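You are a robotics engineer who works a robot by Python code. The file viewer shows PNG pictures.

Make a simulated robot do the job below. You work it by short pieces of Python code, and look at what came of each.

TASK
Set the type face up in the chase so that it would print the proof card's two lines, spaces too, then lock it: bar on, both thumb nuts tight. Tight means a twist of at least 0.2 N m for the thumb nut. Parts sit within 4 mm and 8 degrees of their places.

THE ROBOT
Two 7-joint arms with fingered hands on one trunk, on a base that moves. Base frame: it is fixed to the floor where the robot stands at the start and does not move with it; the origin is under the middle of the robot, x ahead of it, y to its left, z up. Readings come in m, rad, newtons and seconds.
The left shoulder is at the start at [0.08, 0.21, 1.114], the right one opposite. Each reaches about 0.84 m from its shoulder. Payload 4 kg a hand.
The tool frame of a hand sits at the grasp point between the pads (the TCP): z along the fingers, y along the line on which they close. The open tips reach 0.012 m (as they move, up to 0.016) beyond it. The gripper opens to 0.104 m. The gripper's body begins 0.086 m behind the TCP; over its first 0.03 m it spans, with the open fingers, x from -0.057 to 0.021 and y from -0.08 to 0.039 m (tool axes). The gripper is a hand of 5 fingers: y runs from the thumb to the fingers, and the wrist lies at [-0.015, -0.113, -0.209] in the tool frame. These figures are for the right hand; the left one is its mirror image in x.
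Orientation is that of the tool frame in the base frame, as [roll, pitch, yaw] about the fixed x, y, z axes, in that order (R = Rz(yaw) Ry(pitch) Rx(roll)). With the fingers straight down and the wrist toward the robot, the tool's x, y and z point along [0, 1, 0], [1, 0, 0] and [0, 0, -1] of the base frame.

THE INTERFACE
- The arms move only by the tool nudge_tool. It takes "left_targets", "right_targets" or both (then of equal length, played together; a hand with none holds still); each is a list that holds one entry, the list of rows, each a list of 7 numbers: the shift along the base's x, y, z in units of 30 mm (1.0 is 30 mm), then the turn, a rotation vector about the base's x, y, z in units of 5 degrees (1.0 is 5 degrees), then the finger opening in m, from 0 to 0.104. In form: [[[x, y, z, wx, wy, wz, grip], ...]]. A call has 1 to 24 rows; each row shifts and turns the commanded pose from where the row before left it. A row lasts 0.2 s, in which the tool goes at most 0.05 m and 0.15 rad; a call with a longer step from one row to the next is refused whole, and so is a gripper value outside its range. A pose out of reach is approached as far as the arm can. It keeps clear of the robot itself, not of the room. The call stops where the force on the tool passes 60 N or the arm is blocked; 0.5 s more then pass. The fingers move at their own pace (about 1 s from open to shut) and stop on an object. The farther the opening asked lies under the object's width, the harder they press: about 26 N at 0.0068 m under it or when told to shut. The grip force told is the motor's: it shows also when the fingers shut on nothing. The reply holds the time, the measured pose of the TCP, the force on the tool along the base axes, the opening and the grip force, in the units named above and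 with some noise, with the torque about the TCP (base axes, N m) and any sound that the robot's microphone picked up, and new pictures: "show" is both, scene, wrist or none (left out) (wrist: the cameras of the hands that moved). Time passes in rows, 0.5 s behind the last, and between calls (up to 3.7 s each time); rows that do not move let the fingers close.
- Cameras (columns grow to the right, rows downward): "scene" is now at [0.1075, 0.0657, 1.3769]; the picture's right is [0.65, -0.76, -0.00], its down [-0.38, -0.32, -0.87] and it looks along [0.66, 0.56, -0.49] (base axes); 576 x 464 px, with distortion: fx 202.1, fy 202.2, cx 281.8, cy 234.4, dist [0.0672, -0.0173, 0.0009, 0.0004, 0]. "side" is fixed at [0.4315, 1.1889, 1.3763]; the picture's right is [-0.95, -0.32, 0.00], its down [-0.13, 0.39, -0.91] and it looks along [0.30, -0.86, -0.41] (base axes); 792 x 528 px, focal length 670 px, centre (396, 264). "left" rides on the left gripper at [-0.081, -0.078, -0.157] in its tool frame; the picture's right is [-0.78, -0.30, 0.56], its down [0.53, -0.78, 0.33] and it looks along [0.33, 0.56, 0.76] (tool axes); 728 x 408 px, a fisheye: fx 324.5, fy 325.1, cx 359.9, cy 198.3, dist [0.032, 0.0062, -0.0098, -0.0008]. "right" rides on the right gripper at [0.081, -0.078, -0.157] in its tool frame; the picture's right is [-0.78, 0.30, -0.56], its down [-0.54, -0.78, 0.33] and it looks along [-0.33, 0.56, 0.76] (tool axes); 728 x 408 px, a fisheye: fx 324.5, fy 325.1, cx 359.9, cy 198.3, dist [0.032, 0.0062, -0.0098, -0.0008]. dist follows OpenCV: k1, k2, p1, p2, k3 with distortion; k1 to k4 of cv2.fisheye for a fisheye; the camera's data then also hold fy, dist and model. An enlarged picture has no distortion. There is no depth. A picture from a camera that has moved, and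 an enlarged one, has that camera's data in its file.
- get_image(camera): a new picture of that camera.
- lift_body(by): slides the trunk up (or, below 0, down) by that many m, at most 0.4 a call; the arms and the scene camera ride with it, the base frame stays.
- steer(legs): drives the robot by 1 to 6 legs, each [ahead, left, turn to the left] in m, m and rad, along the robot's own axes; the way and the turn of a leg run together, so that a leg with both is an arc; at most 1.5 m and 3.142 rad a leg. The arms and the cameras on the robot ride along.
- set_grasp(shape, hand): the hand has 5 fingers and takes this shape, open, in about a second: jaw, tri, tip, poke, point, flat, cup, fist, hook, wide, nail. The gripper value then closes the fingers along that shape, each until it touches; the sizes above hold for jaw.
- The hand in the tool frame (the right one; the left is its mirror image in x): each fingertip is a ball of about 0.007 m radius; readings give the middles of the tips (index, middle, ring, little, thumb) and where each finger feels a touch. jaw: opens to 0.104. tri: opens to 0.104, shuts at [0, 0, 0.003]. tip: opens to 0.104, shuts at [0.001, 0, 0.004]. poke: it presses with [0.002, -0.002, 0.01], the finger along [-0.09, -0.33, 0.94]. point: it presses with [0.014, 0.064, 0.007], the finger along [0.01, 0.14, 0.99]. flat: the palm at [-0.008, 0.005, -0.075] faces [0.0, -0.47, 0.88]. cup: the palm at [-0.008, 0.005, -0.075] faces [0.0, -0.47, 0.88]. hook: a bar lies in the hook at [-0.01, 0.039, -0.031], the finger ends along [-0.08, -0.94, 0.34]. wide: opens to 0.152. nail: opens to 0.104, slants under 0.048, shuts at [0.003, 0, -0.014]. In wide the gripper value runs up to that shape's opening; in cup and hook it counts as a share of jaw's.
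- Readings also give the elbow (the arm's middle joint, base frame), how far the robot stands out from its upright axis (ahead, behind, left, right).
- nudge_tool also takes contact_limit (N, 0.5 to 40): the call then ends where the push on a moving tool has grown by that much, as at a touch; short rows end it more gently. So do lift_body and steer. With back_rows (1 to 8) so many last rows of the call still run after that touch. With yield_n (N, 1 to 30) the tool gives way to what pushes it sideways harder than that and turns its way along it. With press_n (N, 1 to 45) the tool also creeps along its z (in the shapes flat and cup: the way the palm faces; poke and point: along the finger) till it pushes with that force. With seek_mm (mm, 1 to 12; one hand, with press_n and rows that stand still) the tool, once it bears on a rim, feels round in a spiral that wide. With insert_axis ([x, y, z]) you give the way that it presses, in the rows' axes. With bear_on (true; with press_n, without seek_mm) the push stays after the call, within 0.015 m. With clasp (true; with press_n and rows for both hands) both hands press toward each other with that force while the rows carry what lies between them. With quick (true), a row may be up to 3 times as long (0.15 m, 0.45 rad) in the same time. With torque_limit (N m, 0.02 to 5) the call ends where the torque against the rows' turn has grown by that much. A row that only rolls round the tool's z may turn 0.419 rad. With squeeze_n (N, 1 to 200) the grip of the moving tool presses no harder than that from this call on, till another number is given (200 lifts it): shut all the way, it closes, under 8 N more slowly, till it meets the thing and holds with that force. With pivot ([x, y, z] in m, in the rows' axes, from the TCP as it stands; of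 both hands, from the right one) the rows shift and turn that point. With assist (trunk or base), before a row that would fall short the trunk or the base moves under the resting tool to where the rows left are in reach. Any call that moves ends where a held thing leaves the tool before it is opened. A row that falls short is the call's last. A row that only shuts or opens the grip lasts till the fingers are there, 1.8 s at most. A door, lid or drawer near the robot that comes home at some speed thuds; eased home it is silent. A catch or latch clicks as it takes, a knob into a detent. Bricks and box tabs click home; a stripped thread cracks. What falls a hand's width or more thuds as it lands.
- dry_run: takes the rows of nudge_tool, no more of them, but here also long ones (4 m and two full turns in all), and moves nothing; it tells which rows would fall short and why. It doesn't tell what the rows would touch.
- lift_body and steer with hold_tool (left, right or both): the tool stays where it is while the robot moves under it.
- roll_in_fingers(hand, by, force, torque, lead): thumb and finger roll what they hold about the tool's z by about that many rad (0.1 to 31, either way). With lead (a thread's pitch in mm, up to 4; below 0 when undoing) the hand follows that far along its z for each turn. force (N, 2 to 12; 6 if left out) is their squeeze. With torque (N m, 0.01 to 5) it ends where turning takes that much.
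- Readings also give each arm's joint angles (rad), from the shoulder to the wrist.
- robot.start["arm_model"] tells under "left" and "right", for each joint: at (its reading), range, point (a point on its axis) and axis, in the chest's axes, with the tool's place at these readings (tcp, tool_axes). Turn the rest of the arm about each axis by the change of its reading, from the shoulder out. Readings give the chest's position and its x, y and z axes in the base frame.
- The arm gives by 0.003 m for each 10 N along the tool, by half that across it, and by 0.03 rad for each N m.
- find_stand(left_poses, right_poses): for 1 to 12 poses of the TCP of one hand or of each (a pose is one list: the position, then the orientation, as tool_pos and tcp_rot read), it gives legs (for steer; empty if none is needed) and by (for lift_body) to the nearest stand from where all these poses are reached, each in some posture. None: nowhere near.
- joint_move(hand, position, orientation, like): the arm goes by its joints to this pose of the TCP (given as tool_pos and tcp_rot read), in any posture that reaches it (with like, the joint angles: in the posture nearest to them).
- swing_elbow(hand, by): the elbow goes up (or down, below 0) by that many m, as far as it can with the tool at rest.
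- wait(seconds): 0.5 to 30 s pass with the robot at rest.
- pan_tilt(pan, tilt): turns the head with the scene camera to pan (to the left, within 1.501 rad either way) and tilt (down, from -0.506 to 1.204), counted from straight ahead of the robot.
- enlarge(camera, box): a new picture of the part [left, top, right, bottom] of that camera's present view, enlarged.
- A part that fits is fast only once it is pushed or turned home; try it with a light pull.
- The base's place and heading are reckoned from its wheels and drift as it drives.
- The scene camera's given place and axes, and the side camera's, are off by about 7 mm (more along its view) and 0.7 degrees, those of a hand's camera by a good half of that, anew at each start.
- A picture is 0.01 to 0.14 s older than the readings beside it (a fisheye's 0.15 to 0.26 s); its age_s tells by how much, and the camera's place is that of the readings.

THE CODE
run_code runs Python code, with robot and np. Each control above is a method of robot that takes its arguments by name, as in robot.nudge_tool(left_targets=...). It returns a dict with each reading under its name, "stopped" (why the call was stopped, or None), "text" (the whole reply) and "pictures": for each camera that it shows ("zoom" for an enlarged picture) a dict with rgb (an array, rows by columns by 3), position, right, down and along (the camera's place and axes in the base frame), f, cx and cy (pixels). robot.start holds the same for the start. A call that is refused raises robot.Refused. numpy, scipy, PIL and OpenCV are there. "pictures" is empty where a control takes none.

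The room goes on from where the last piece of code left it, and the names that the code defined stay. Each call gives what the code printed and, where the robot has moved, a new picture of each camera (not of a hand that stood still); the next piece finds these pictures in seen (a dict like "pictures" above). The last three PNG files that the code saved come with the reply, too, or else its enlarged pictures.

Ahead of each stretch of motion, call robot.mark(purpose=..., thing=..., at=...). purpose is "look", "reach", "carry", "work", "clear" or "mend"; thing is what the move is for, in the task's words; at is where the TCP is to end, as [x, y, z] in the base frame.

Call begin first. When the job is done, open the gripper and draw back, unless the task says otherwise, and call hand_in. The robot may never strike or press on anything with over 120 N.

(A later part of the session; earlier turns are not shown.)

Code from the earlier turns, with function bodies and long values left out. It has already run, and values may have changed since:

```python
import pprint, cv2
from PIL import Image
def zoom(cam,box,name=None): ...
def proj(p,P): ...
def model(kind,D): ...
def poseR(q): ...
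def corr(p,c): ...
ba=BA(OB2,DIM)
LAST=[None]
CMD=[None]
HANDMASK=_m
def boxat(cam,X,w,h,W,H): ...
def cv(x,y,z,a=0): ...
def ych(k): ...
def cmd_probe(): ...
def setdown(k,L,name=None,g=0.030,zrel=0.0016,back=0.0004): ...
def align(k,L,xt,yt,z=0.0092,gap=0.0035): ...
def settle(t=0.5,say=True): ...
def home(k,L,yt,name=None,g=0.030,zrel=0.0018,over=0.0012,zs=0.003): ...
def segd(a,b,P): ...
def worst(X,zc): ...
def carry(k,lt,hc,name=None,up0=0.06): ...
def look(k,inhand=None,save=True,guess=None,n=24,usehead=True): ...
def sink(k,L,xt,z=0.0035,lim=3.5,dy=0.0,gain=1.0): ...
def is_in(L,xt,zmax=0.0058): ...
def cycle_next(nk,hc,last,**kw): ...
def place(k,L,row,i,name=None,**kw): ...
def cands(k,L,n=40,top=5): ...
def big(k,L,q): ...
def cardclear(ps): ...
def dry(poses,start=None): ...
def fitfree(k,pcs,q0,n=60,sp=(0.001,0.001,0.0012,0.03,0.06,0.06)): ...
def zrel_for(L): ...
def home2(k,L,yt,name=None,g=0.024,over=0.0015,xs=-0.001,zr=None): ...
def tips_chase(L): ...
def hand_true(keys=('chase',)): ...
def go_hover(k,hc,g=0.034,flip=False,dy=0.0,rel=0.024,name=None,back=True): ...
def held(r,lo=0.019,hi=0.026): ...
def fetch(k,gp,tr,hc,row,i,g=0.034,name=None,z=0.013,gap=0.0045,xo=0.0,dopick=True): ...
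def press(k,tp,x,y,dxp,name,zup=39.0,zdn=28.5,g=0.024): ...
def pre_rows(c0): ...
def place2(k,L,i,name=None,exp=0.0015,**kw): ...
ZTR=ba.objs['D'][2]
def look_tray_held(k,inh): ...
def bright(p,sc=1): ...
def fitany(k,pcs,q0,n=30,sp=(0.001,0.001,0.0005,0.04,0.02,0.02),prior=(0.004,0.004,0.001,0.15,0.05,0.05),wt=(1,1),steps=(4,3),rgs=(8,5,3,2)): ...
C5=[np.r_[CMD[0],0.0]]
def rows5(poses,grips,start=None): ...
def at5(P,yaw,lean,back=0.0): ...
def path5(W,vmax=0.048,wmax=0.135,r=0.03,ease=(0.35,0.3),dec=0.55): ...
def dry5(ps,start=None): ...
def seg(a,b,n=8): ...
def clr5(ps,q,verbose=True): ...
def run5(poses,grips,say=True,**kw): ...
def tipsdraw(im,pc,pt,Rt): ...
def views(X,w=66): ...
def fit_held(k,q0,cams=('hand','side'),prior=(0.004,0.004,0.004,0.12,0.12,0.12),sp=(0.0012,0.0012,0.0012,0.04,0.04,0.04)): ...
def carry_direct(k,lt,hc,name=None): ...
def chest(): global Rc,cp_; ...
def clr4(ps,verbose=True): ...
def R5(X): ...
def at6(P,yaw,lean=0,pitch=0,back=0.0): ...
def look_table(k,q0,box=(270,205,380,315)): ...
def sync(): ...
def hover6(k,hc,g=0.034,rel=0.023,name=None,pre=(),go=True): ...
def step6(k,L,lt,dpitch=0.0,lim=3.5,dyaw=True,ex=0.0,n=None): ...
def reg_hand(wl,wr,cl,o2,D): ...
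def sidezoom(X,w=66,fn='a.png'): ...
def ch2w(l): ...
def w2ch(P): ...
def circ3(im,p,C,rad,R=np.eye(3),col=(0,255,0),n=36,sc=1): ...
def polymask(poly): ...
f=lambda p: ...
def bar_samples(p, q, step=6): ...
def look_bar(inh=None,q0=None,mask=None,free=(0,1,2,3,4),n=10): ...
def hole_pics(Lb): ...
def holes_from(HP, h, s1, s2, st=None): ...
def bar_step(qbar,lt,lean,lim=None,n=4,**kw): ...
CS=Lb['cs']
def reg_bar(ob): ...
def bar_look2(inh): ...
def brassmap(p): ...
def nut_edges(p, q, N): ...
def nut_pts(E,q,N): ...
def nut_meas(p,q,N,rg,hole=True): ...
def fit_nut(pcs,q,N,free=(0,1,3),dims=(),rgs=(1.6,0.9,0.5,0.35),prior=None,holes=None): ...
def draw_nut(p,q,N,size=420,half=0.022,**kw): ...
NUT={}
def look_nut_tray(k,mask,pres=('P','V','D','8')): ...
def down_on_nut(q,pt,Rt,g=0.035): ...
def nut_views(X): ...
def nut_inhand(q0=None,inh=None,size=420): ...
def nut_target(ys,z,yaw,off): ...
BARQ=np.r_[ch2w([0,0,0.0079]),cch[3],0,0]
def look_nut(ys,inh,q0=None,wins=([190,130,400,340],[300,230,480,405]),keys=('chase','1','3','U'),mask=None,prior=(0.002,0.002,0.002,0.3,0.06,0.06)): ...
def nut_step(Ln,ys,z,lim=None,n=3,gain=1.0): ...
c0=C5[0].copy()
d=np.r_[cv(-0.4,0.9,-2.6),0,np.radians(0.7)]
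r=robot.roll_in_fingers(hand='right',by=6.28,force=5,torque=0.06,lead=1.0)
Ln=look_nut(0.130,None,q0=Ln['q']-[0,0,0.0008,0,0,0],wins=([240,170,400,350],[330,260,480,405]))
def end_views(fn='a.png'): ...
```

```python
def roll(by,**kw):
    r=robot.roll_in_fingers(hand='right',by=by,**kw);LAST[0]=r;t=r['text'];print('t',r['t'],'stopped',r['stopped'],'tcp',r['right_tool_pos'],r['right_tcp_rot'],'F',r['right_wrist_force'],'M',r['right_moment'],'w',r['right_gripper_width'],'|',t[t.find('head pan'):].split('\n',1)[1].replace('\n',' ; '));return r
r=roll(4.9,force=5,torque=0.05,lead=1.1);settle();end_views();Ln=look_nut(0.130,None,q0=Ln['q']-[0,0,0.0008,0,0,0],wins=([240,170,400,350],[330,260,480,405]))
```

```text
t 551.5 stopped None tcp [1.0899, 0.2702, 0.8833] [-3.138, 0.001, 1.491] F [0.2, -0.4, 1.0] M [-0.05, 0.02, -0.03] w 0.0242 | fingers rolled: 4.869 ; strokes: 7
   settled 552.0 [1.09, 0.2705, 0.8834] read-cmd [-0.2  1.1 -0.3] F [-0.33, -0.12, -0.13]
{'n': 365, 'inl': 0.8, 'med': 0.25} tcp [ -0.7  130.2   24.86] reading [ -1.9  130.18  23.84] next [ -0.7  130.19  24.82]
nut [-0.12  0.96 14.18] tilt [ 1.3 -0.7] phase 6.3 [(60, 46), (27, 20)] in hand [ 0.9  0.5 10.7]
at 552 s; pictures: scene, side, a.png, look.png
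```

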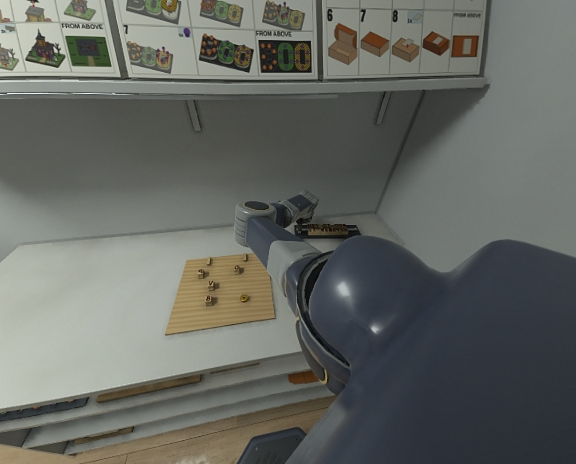

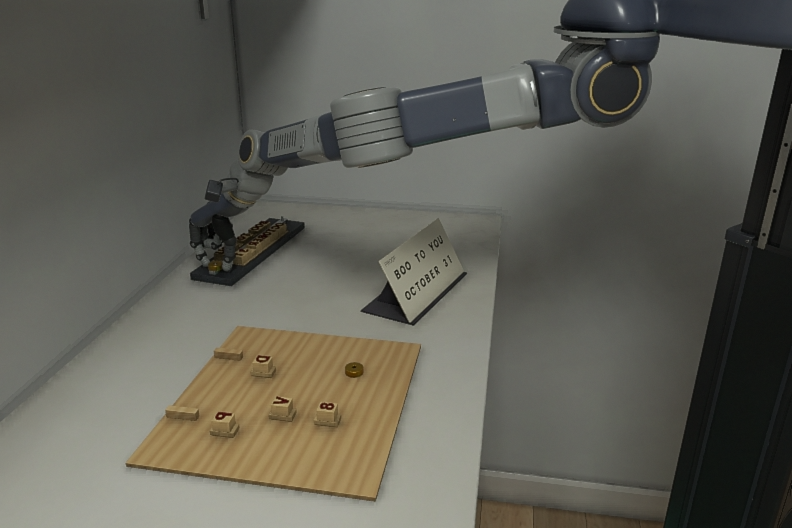

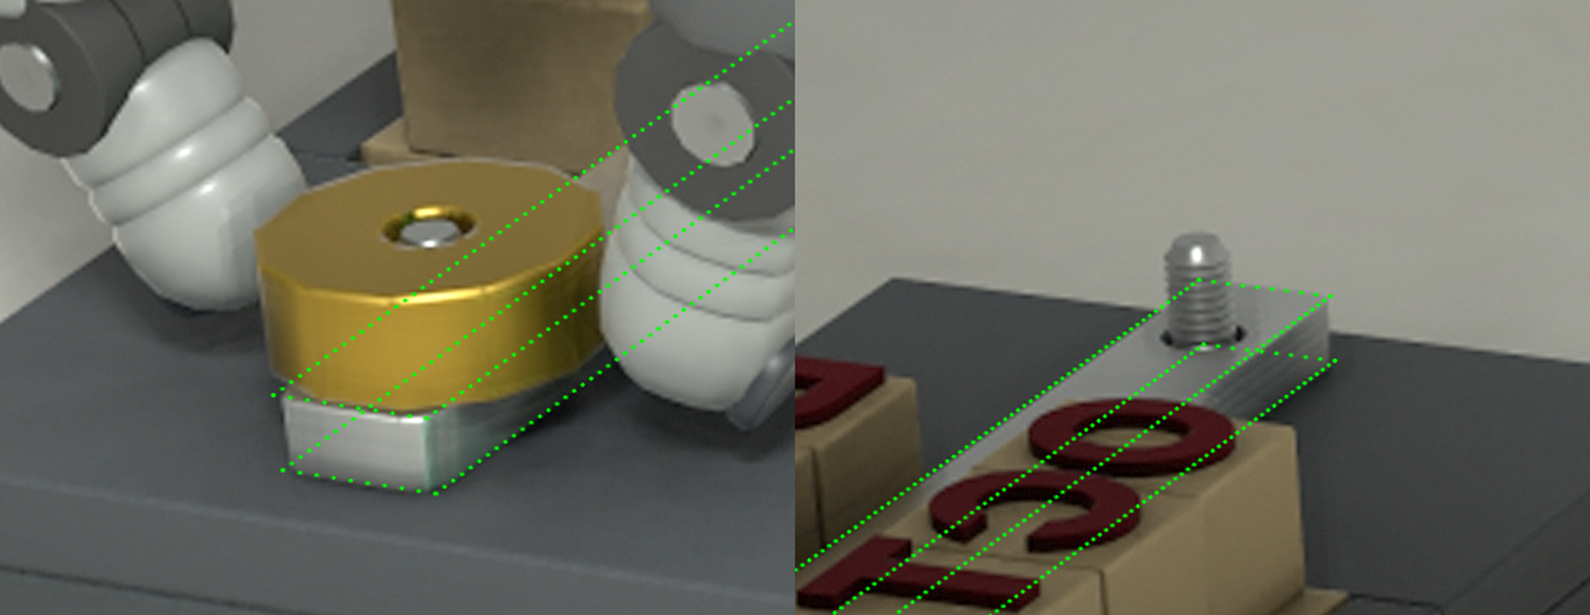

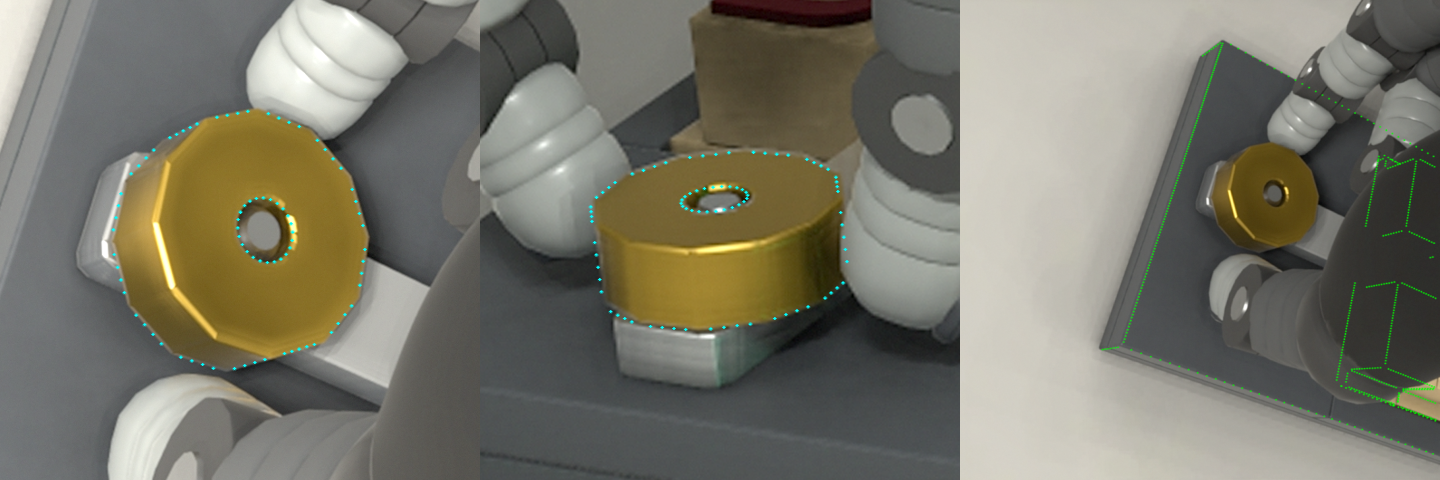

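```python
print(sync());C5[0][:3]=CMD[0][:3];NUTL=dict(cmd=C5[0].copy(),q=Ln['q'].copy(),pt=Ln['pt'].copy())
qn=NUT['b'];yaw=np.degrees(qn[3])-60
hov=at6(np.r_[qn[:2],ZTR+0.026]+np.array([-0.0003,-0.0005,-0.0028]),yaw,0,-0.7)
c0=C5[0].copy();up=c0+[0,0,0.055,0,0,0];via=(up+hov)/2;via[:3]=[0.89,0.385,0.945]
ps=path5([c0,up,via,hov+[0,0,0.05,0,0,0],hov],r=[0.03,0.1,0.03],ease=(0.2,0.3));t=dry5(ps);print(len(ps),t,cardclear(ps[:,:4]));chest();clr5(ps,np.array(LAST[0]['right_joint angles']));assert t.startswith('every') and cardclear(ps[:,:4])>0.02
robot.mark(purpose='reach',thing='second thumb nut',at=[float(x) for x in qn[:3]+[0,0,0.012]])
r=run5(ps,0.035);assert not r['stopped'];settle();q,pt,Rt=look_nut_tray('b',HANDMASK)
```

```text
[ 0.0006  0.0002 -0.0021]
14 every row is in reach 0.07554575054197762
card 0.080 cam 0.165 knuckles 0.050 arm 0.091 elbow end [0.36 0.53 1.16] q [-0.93  1.31  1.87  1.68 -1.93 -1.05  1.31] cam at [0.751 0.584 1.04 ]
t 555.9 stop None tcp [0.7356 0.4716 0.8856] yaw -52.53 tilt [-0.72 -0.62] F [0.8, 0.3, -0.6] w 0.033 gf 0.0 elb [0.36 0.54 1.16] q [-0.93  1.3   1.86  1.68 -1.91 -1.06  1.3 ] ch 1.2356
   > right joints allow a turn about the tool's z of: [2.094, -0.524]
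   settled 556.4 [0.7356, 0.4715, 0.8856] read-cmd [0.1 0.5 1.4] F [0.23, 0.14, 0.03]
{'n': 370, 'inl': 0.92, 'med': 0.23} nut moved [0.05 0.  ] 7.341803505680476 [(60, 46)] true-cmd [1.01 0.65 3.67] nut in tool [-0.5 -0.7 30.7] tilt [-0.86 -0.28 -0.  ]
at 556 s; pictures: scene, right, side, a.png
```

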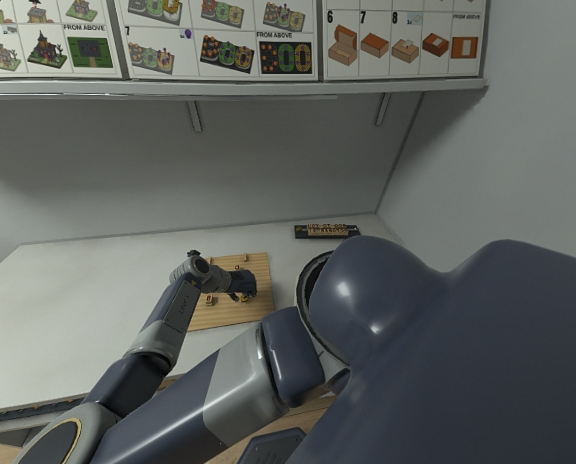

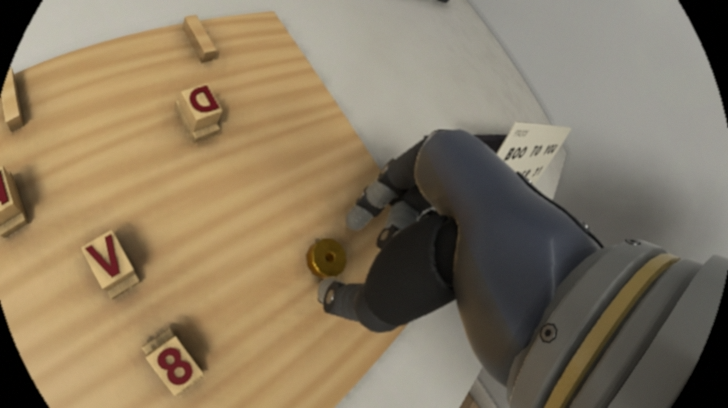

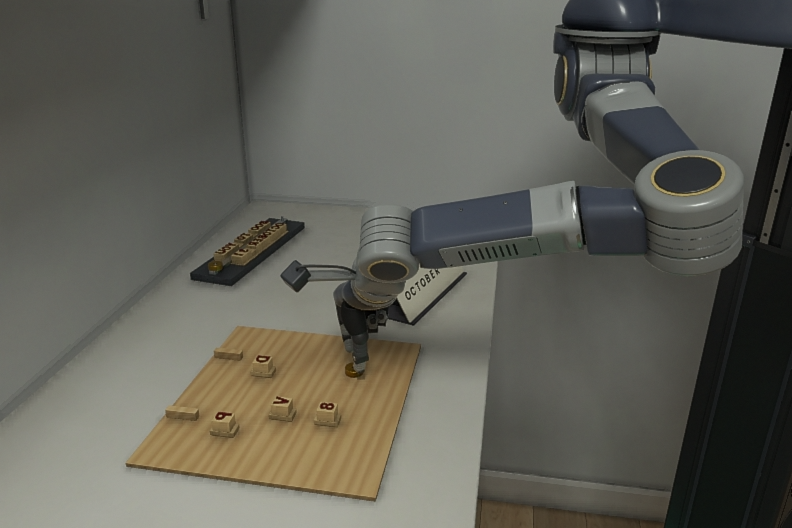

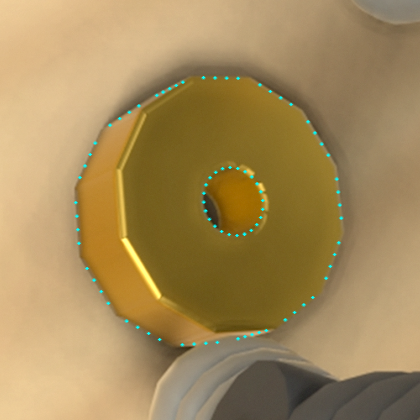

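```python
down_on_nut(q,pt,Rt);print(LAST[0]['right_mean force'])
q,pt,Rt=look_nut_tray('b',HANDMASK)
```

```text
[ -0.41  -0.93 -17.23] -0.20938074055708916
t 558.9 stop stopped in row 2 (right hand): the force on the tool changed by as much as was asked; the commanded pose now lies on the row's line, as far along as the tool got tcp [0.7358 0.4711 0.8687] yaw -52.53 tilt [-0.72 -0.62] F [-0.2, -0.8, 0.4] w 0.0346 gf 0.2 elb [0.36 0.53 1.15] q [-0.92  1.28  1.9   1.66 -1.9  -1.03  1.32] ch 1.2349
   > right_touch: [-, -, -, -, [0.0037, -0.0287, 0.0126]]
   > right joints allow a turn about the tool's z of: [2.094, -0.524]
   > stopped in row 2 (right hand): the force on the tool changed by as much as was asked; the commanded pose now lies on the row's line, as far along as the tool got
[-0.     -0.0002  0.0043]
   settled 559.4 [0.7358, 0.471, 0.8687] read-cmd [0.7 1.2 0.4] F [-0.5, -0.39, 0.99]
[None, None, None, None, [0.0038, -0.0283, 0.0121]]
[-0.5, -0.39, 0.99]
{'n': 384, 'inl': 0.92, 'med': 0.23} nut moved [-0.   -0.01] 7.5066239454057255 [(57, 44)] true-cmd [0.86 1.23 2.77] nut in tool [ 0.2 -0.6 13.9] tilt [-0.82 -0.26 -0.  ]
at 559 s; pictures: scene, right, side, a.png
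```

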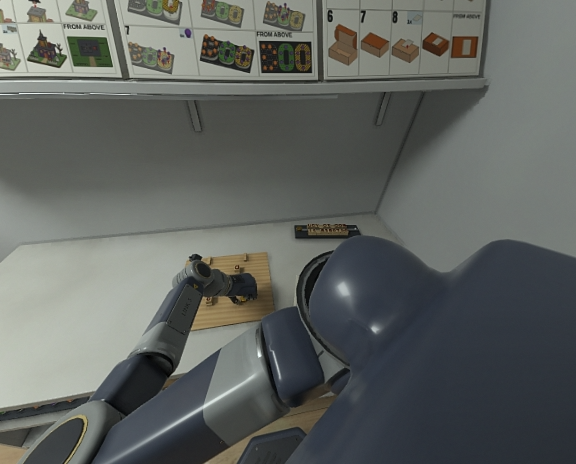

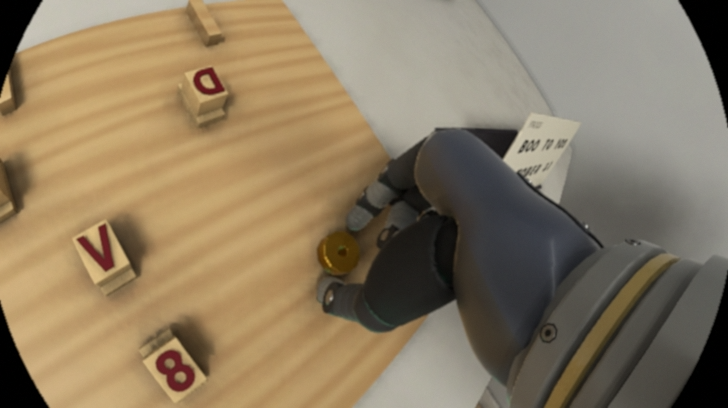

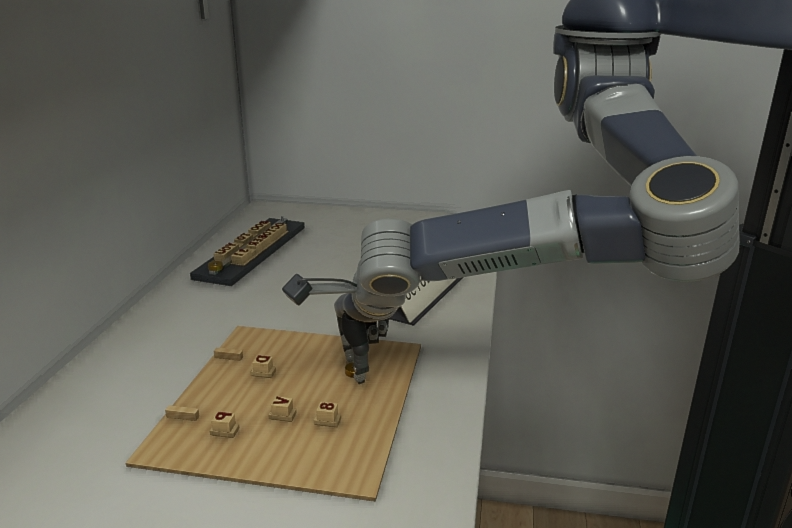

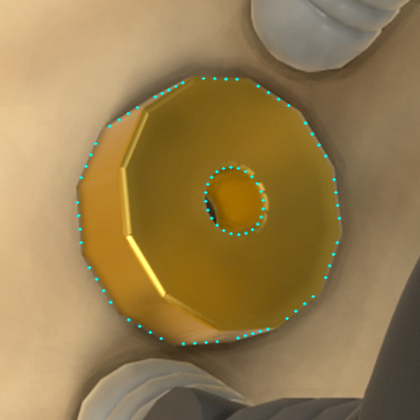

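```python
c0=C5[0].copy();d=np.array([0,0,-0.0008,0,0,0])
r=run5([c0+d,c0+d],[0.035,0.0],squeeze_n=6);settle();print(LAST[0].get('right_touch'),LAST[0]['right_fingertips'])
I1,i1=nut_inhand(inh=((q[:3]-pt)@Rt+[0,0,-0.0006],R5(C5[0]).T@poseR(q)));Image.fromarray(i1).save('a.png')
INN=(np.array([0.0011,-0.0008,0.0134]),I1[1].copy())
for yw in(-8,-15,-22):
    hov=nut_target(-0.130,0.0295,yw,np.array([-0.0015,0.0005,-0.0015]));c0=C5[0].copy();up=c0.copy();up[2]=0.935;via=(up+hov)/2;via[:3]=[0.93,0.33,0.94]
    ps=path5([c0,up,via,hov+[0,0,0.03,0,0,0],hov],r=[0.035,0.1,0.03],ease=(0.3,0.22));end=hov-[0,0,0.014,0,0,0]
    print(yw,len(ps),dry5(ps),cardclear(ps[:,:4]),'|',dry5([up,via,hov,end,end-[0,0,0,0.35,0,0],end-[0,0,0,0.7,0,0]]));chest();clr5(ps,np.array(LAST[0]['right_joint angles']))
```

```text
t 561.1 stop None tcp [0.7351 0.4695 0.8683] yaw -52.53 tilt [-0.72 -0.62] F [0.6, -0.6, 1.0] w 0.0212 gf 2.8 elb [0.36 0.54 1.15] q [-0.92  1.28  1.9   1.66 -1.9  -1.02  1.32] ch 1.2349
   > right_touch: [[0.002, 0.0107, 0.0042], -, -, -, [0.003, -0.0172, 0.0054]]
   > right joints allow a turn about the tool's z of: [2.094, -0.524]
   settled 561.6 [0.735, 0.4694, 0.8683] read-cmd [-0.1 -0.4  0.8] F [-0.63, 0.71, 1.08]
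[[0.0019, 0.0117, 0.0043], None, None, None, [0.0032, -0.0174, 0.0065]] [[0.0002, 0.0156, 0.004], [-0.0091, -0.0033, -0.0532], [-0.0252, -0.0062, -0.0609], [-0.036, -0.0071, -0.0667], [0.0002, -0.0201, 0.0029]]
nut in hand [ 1.63 -2.02 13.62] axis in tool [-0.061  0.06  -0.996] [(54, 39)] hole px [380.1 405.7]
-8 18 every row is in reach 0.062431992792914615 | every row is in reach
card 0.067 cam 0.162 knuckles 0.047 arm 0.088 elbow end [0.76 0.2  1.18] q [ 1.26  1.37  1.7   0.32 -1.21 -0.79 -0.7 ] cam at [1.031 0.101 1.057]
-15 18 every row is in reach 0.0620925215557105 | every row is in reach
card 0.066 cam 0.162 knuckles 0.047 arm 0.088 elbow end [0.76 0.22 1.18] q [ 1.2   1.38  1.73  0.4  -1.3  -0.74 -0.56] cam at [1.042 0.109 1.057]
-22 18 every row is in reach 0.06145613778607144 | every row is in reach
card 0.066 cam 0.162 knuckles 0.047 arm 0.088 elbow end [0.76 0.23 1.18] q [ 1.15  1.38  1.75  0.44 -1.41 -0.7  -0.39] cam at [1.055 0.115 1.057]
at 562 s; pictures: scene, right, side, a.png
```

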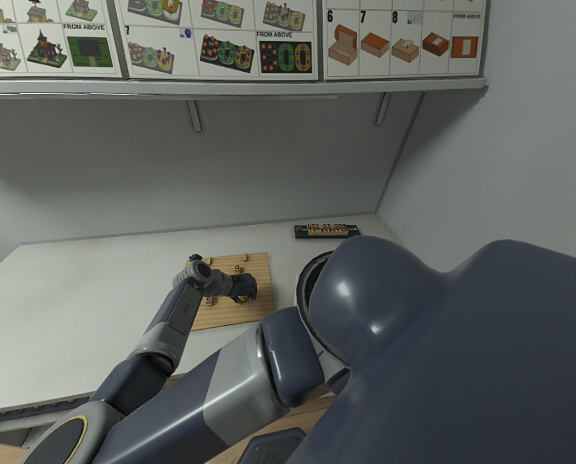

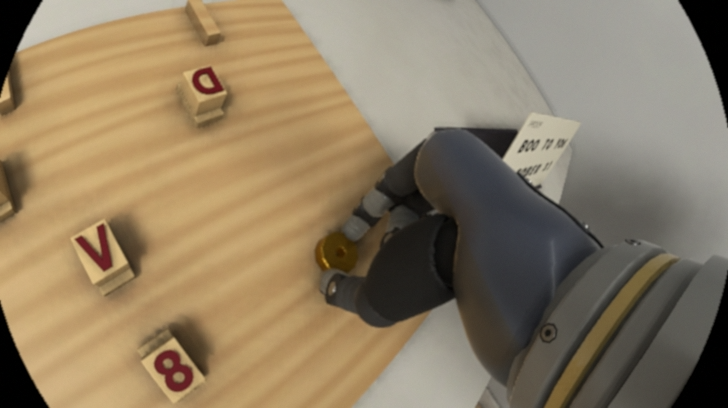

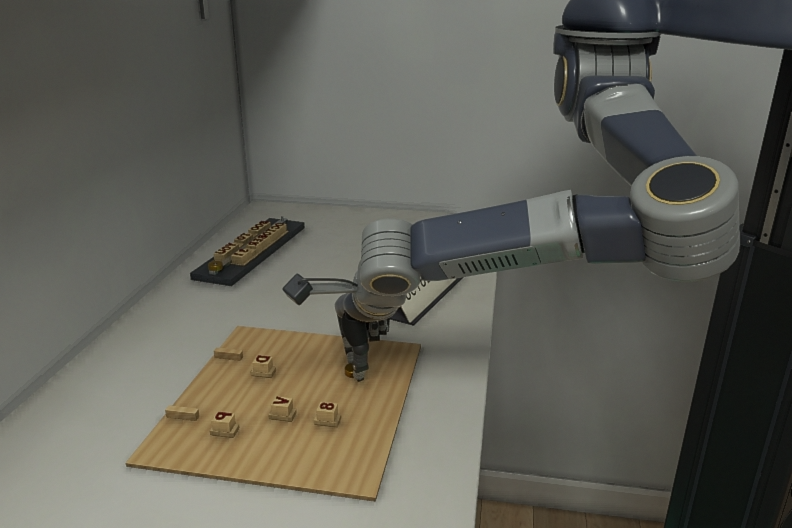

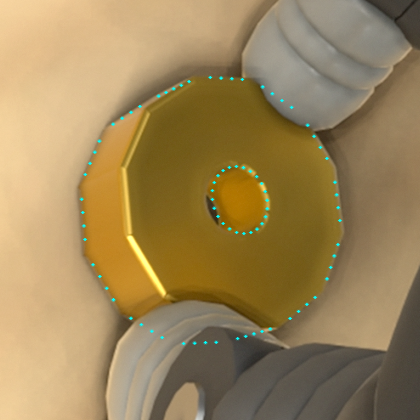

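```python
robot.mark(purpose='carry',thing='second thumb nut onto the right stud',at=[float(x) for x in ch2w([0,-0.13,0.030])])
c0=C5[0].copy();r=run5([c0+[0,0,z,0,0,0] for z in(0.002,0.0045,0.0065)],0.0);settle();print(LAST[0].get('right_touch'),LAST[0]['right_gripper_force']);I2,i2=nut_inhand(inh=I1)
settle(0.7);I3,i3=nut_inhand(inh=I2);Image.fromarray(np.hstack([i1,i2,i3])).save('a.png');nut_views(q[:3]+[0,0,0.012]);print(LAST[0].get('right_touch'))
```

```text
t 562.4 stop None tcp [0.7337 0.4697 0.874 ] yaw -52.53 tilt [-0.72 -0.62] F [0.1, -0.4, 0.2] w 0.0213 gf 3.1 elb [0.36 0.53 1.16] q [-0.93  1.28  1.89  1.68 -1.9  -1.03  1.31] ch 1.2349
   > right_touch: [[0.003, 0.0118, 0.0034], -, -, -, [0.0033, -0.0141, 0.0021]]
   > right joints allow a turn about the tool's z of: [2.094, -0.524]
   settled 562.9 [0.7338, 0.4697, 0.8739] read-cmd [-1.3 -0.1 -0.1] F [-0.4, 0.12, -0.45]
[[0.0017, 0.0117, 0.0043], None, None, None, [0.002, -0.014, 0.0038]] 2.7
nut in hand [ 1.77 -2.1  13.51] axis in tool [-0.063  0.066 -0.996] [(58, 40)] hole px [379.4 405.1]
   settled 563.6 [0.7339, 0.4697, 0.8738] read-cmd [-1.2 -0.1 -0.2] F [-0.15, -0.23, 0.17]
nut in hand [ 1.75 -2.07 13.55] axis in tool [-0.063  0.065 -0.996] [(58, 41)] hole px [379.4 405. ]
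[[0.0021, 0.0124, 0.0043], None, None, None, [0.0027, -0.014, 0.0027]]
at 564 s; pictures: scene, right, side, a.png, b.png
```

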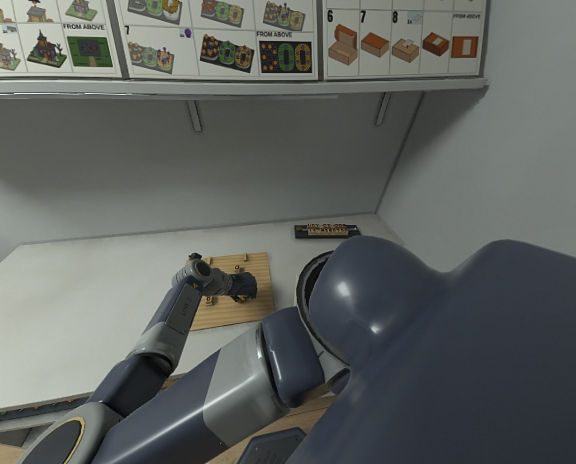

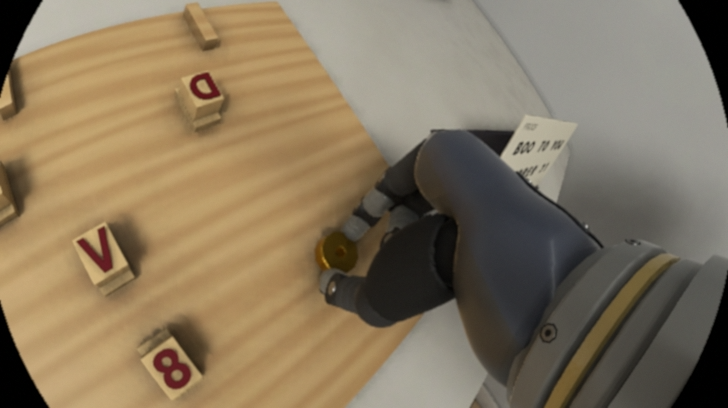

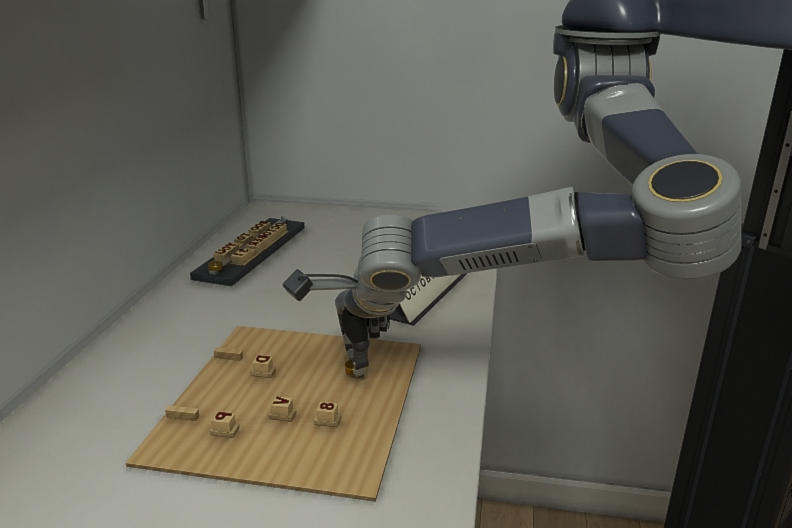

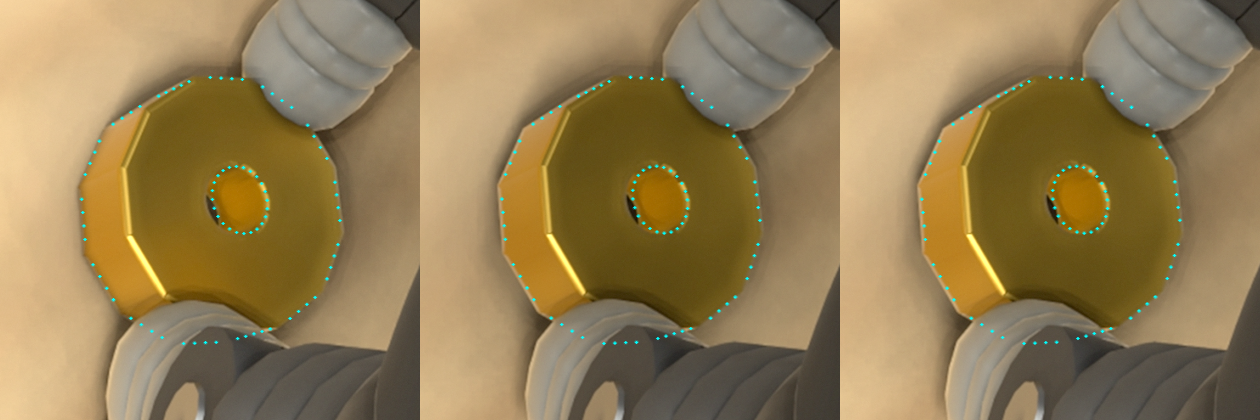

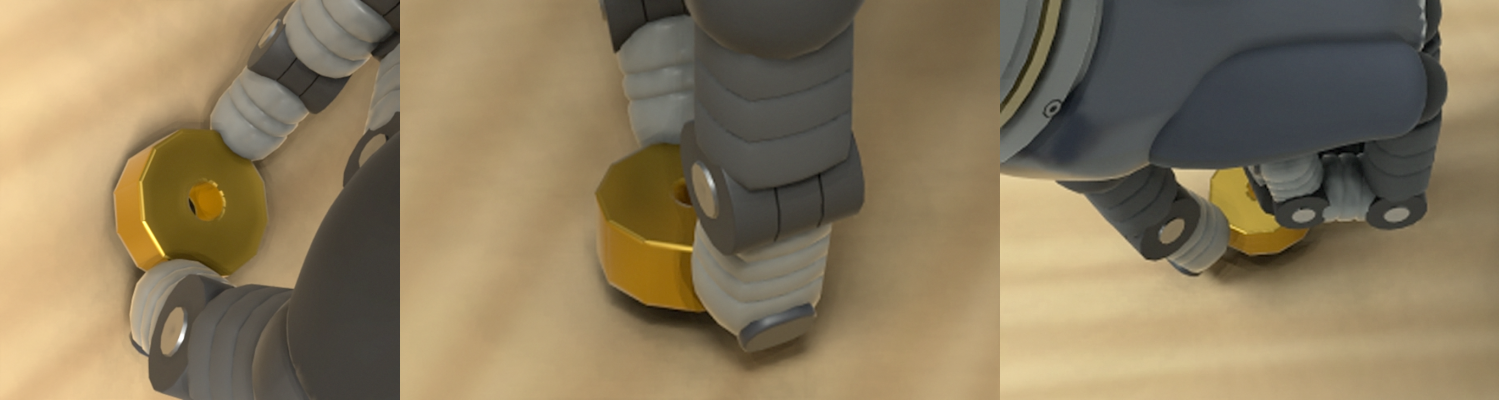

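```python
INN=(np.array([0.0017,-0.0013,0.0135]),R5(C5[0]).T@poseR(q))
hov=nut_target(-0.130,0.0300,-15,np.array([-0.0012,0.0005,-0.0012]));c0=C5[0].copy();up=c0.copy();up[2]=0.905
v1=c0+(hov-c0)*0.35;v1[:3]=[0.90,0.37,0.908];v2=c0+(hov-c0)*0.85;v2[:3]=[1.01,0.04,0.912]
ps=path5([c0,up,v1,v2,hov+[0,0,0.014,0,0,0],hov],vmax=0.04,r=[0.025,0.08,0.05,0.014],ease=(0.25,0.2));t=dry5(ps);print(len(ps),t,cardclear(ps[:,:4]));chest();clr5(ps,np.array(LAST[0]['right_joint angles']));assert t.startswith('every') and len(ps)<=24 and cardclear(ps[:,:4])>0.03
r=run5(ps,0.0);assert not r['stopped'];settle();print(LAST[0].get('right_touch'))
```

```text
20 every row is in reach 0.06410657184077638
card 0.071 cam 0.165 knuckles 0.050 arm 0.090 elbow end [0.76 0.22 1.17] q [ 1.2   1.35  1.59  0.39 -1.17 -0.77 -0.54] cam at [1.043 0.108 1.058]
t 568.7 stop None tcp [1.0979 0.0081 0.9018] yaw -14.77 tilt [-0.09 -0.78] F [0.3, -0.4, -0.4] w 0.0198 gf 3.3 elb [0.76 0.21 1.17] q [ 1.2   1.34  1.53  0.4  -1.11 -0.78 -0.56] ch 1.2328
   > right_touch: [[0.002, 0.0106, 0.0042], -, -, -, [0.0029, -0.0141, 0.0045]]
   > right joints allow a turn about the tool's z of: [0.873, -0.349]
   settled 569.2 [1.0988, 0.0079, 0.9025] read-cmd [-0.4 -1.2  0.6] F [0.35, 0.13, -0.43]
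[[0.0014, 0.0116, 0.0045], None, None, None, [0.0031, -0.0143, 0.0041]]
at 569 s; pictures: scene, right, side
```

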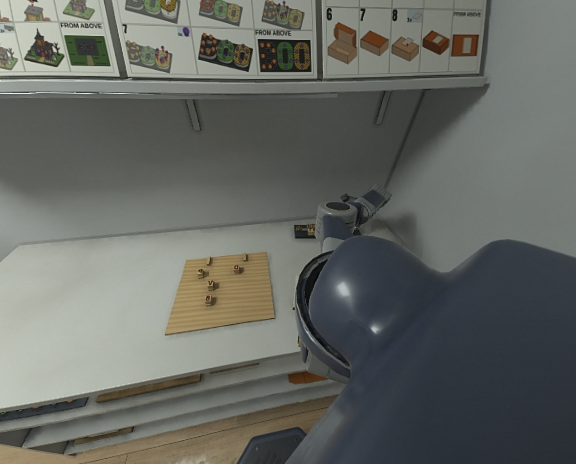

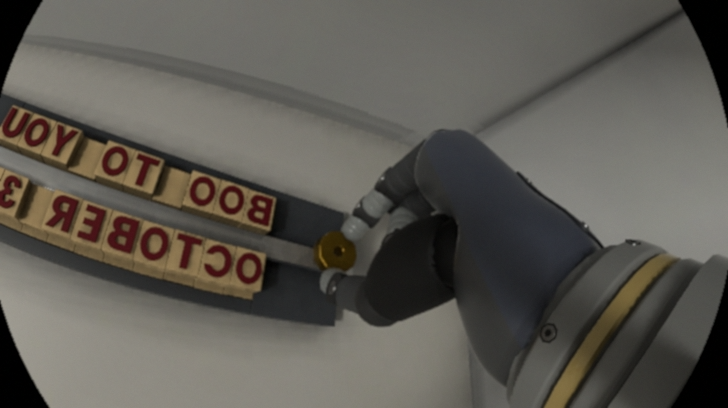

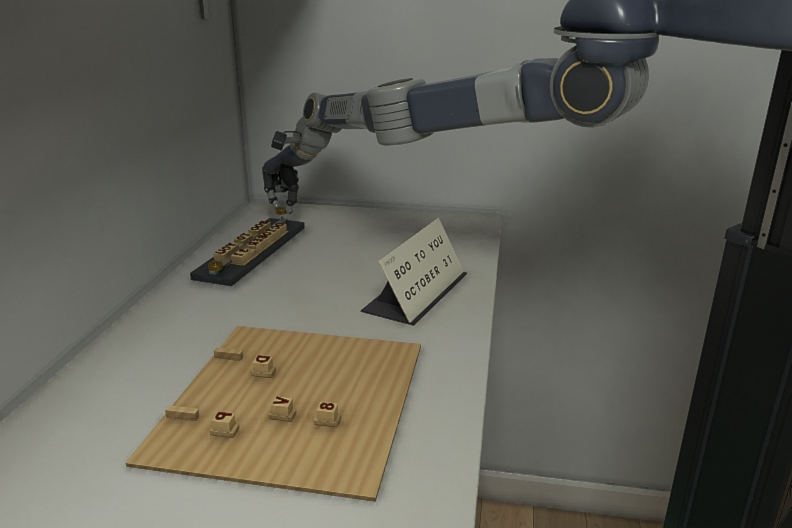

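```python
import inspect
p=robot.get_image(camera='right')['pictures']['right']
Image.fromarray(cv2.resize(bright(p),None,fx=2,fy=2,interpolation=cv2.INTER_CUBIC)).save('a.png')
Ln=look_nut(-0.130,INN,wins=([100,150,360,350],[230,180,400,340]),keys=('chase','B2','O6','C','O2','T2'))
```

```text
{'n': 991, 'inl': 0.91, 'med': 0.26} tcp [   0.58 -132.78   44.64] reading [  -0.99 -132.57   42.94] next [   0.58 -132.78   44.63]
nut [-0.74  0.69 31.47] tilt [ 1.2 -0.8] phase 14.6 [(61, 39), (30, 24)] in hand [ 3.  -2.4 13.1]
at 569 s; pictures: a.png, look.png
```

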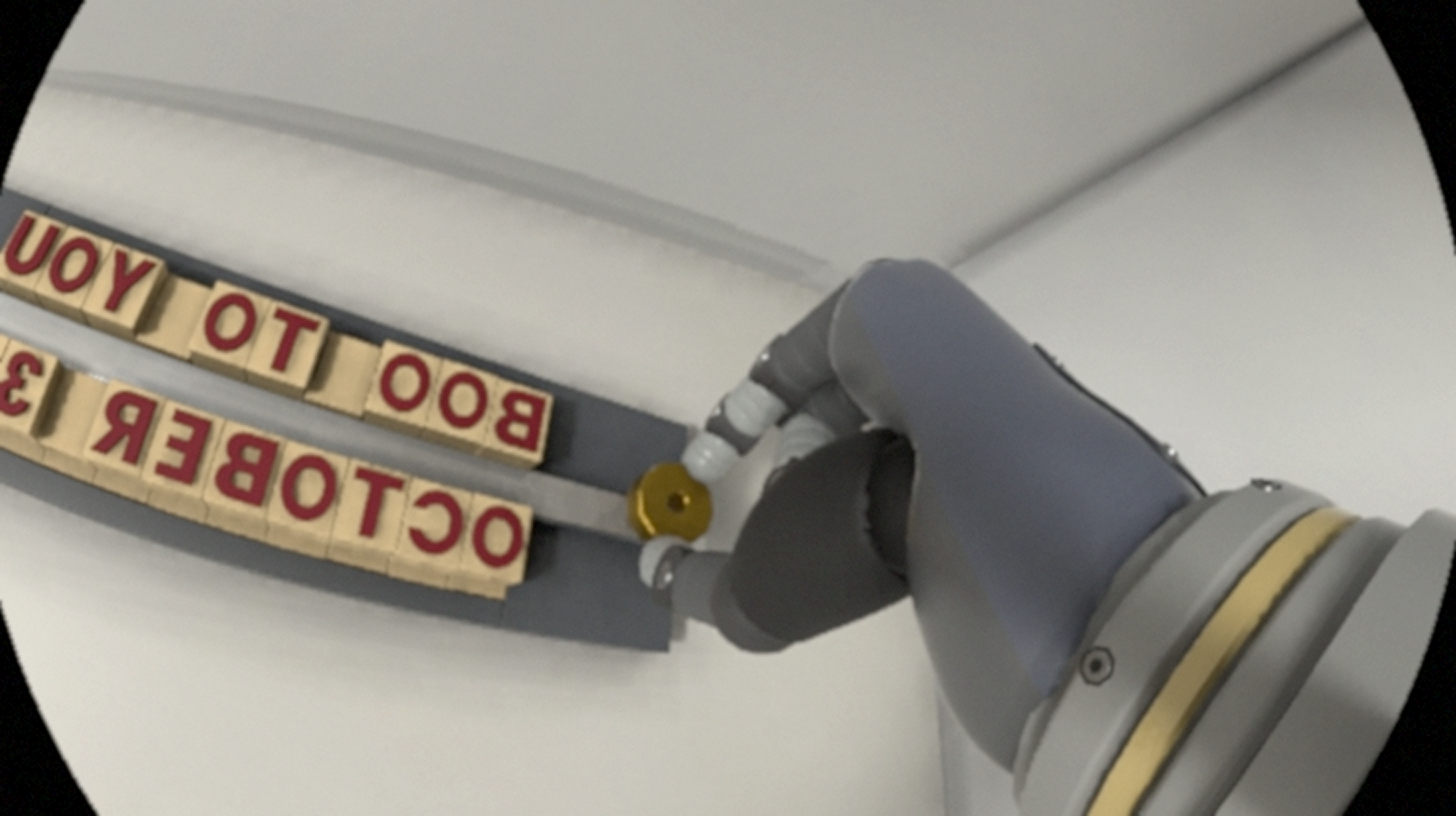

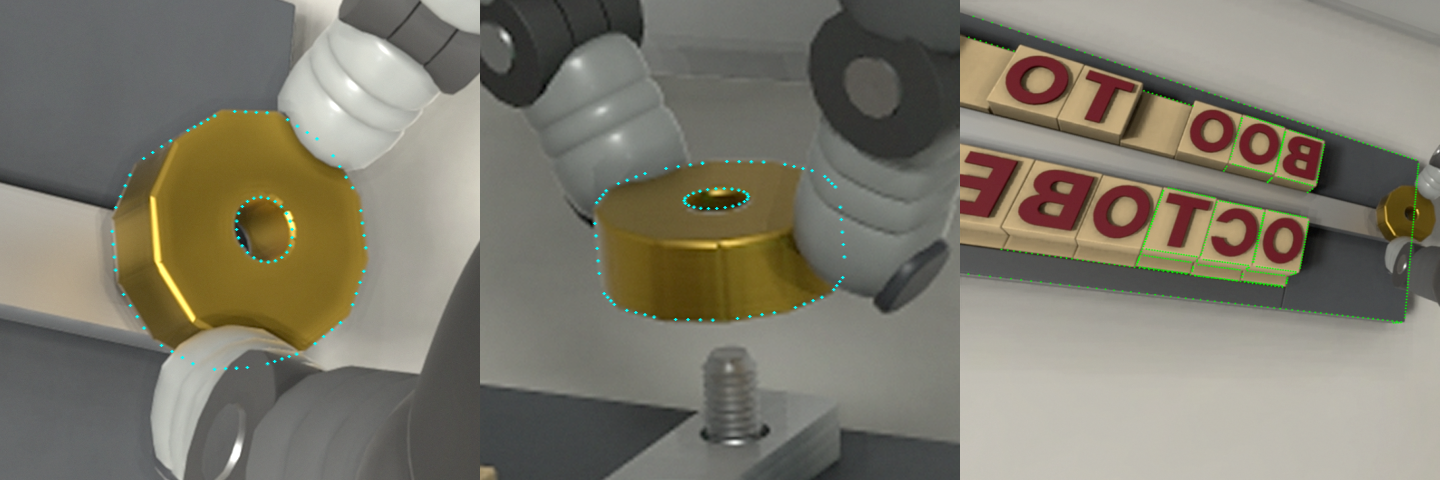

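```python
robot.mark(purpose='carry',thing='thumb nut',at=[float(v) for v in (C5[0][:3]+[0,-0.0007,-0.016])])
L2=dict(Ln);L2['l']=Ln['l']+np.array([0.0005,0.0002,0])
nut_step(L2,-0.130,0.0248)
Ln=look_nut(-0.130,Ln['inhand'],wins=([100,150,360,350],[230,180,400,340]),keys=('chase','B2','O6','C','O2','T2'))
```

```text
move [ 0.26 -0.88 -6.67]
t 570.2 stop None tcp [1.0995 0.0093 0.896 ] yaw -14.60 tilt [-0.29 -0.67] F [-0.4, 0.1, -0.3] w 0.0198 gf 2.6 elb [0.76 0.21 1.16] q [ 1.21  1.33  1.53  0.38 -1.11 -0.77 -0.55] ch 1.2328
   > right_touch: [[0.002, 0.0111, 0.0044], -, -, -, [0.0032, -0.0141, 0.0038]]
   > right joints allow a turn about the tool's z of: [0.873, -0.175]
   settled 570.7 [1.0994, 0.009, 0.896] read-cmd [-0.   0.8  0.8] F [-0.04, -0.03, -0.4]
[[0.0019, 0.0105, 0.0039], None, None, None, [0.0026, -0.0142, 0.0033]]
{'n': 1014, 'inl': 0.89, 'med': 0.26} tcp [   0.79 -132.58   38.38] reading [  -0.36 -131.49   36.44] next [   0.8  -132.58   38.38]
nut [-0.52  0.8  25.24] tilt [ 1.  -0.7] phase 18.1 [(61, 29), (30, 28)] in hand [ 2.9 -2.4 13.1]
at 571 s; pictures: scene, right, side, look.png
```

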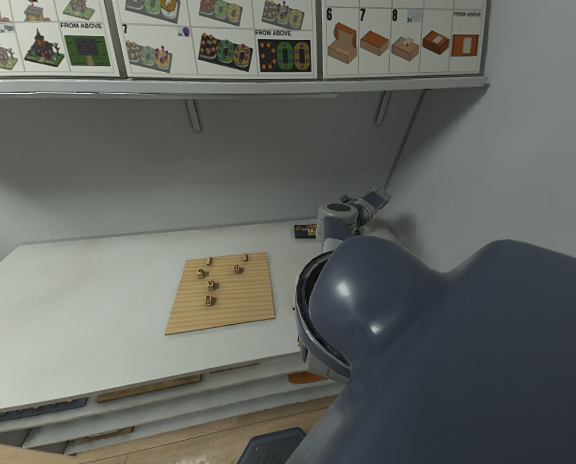

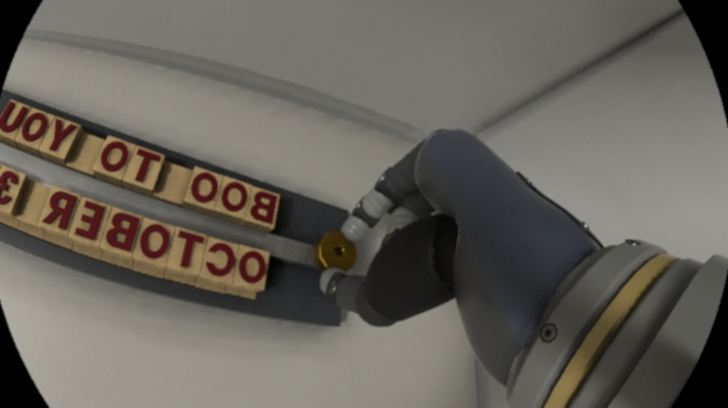

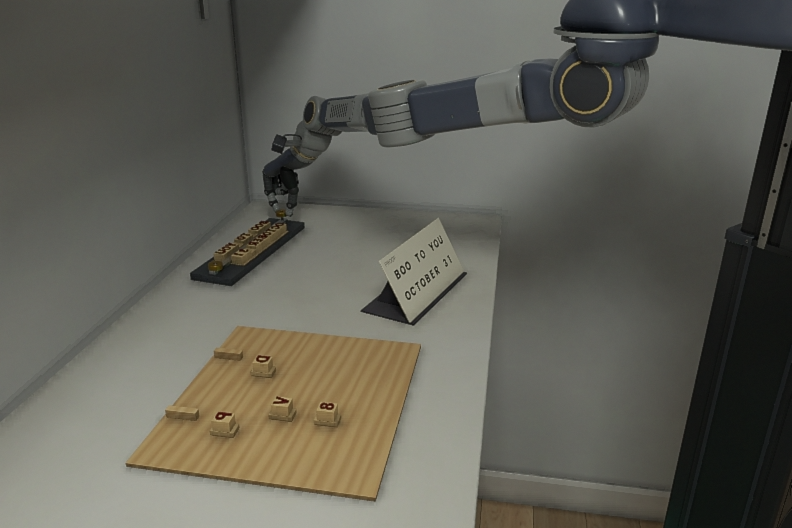

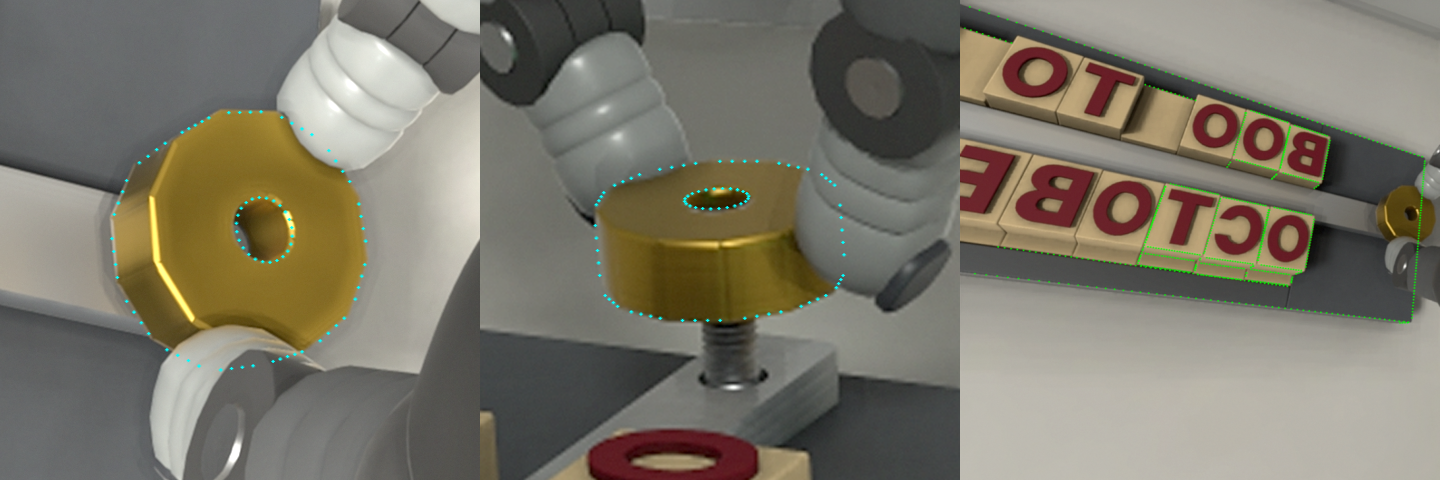

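```python
L2=dict(Ln);L2['l']=Ln['l']+np.array([0.0004,0.0002,0])
nut_step(L2,-0.130,0.0135,lim=2.5,n=6)
Ln2=look_nut(-0.130,Ln['inhand'],wins=([100,150,360,350],[230,180,400,340]),keys=('chase','B2','O6','C','O2','T2'))
```

```text
move [  0.15  -0.99 -11.74]
t 572.7 stop stopped in row 6 (right hand): the force on the tool changed by as much as was asked; the commanded pose now lies on the row's line, as far along as the tool got tcp [1.0994 0.0076 0.8858] yaw -14.71 tilt [-0.16 -0.82] F [0.4, -0.4, -0.4] w 0.0225 gf 3.6 elb [0.75 0.21 1.16] q [ 1.23  1.32  1.52  0.35 -1.11 -0.75 -0.53] ch 1.2327
   > right_touch: [[0.0023, 0.0101, 0.0033], -, -, -, [0.0021, -0.0124, 0.0033]]
   > right joints allow a turn about the tool's z of: [0.698, -0.175]
   > stopped in row 6 (right hand): the force on the tool changed by as much as was asked; the commanded pose now lies on the row's line, as far along as the tool got
   sync [-0.0003 -0.0003  0.0023]
   settled 573.2 [1.0995, 0.0076, 0.8858] read-cmd [0.2 0.7 0. ] F [-0.09, -1.04, -0.36]
[[0.0017, 0.0106, 0.0026], None, None, None, [0.002, -0.0125, 0.0033]]
{'n': 1018, 'inl': 0.89, 'med': 0.25} tcp [   0.85 -133.76   28.37] reading [  -0.3  -132.89   26.24] next [   0.85 -133.76   28.37]
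nut [-0.17  0.21 16.58] tilt [ 0.5 -0.9] phase 12.9 [(60, 42), (28, 18)] in hand [ 3.5 -2.3 11.8]
at 573 s; pictures: scene, right, side, look.png
```

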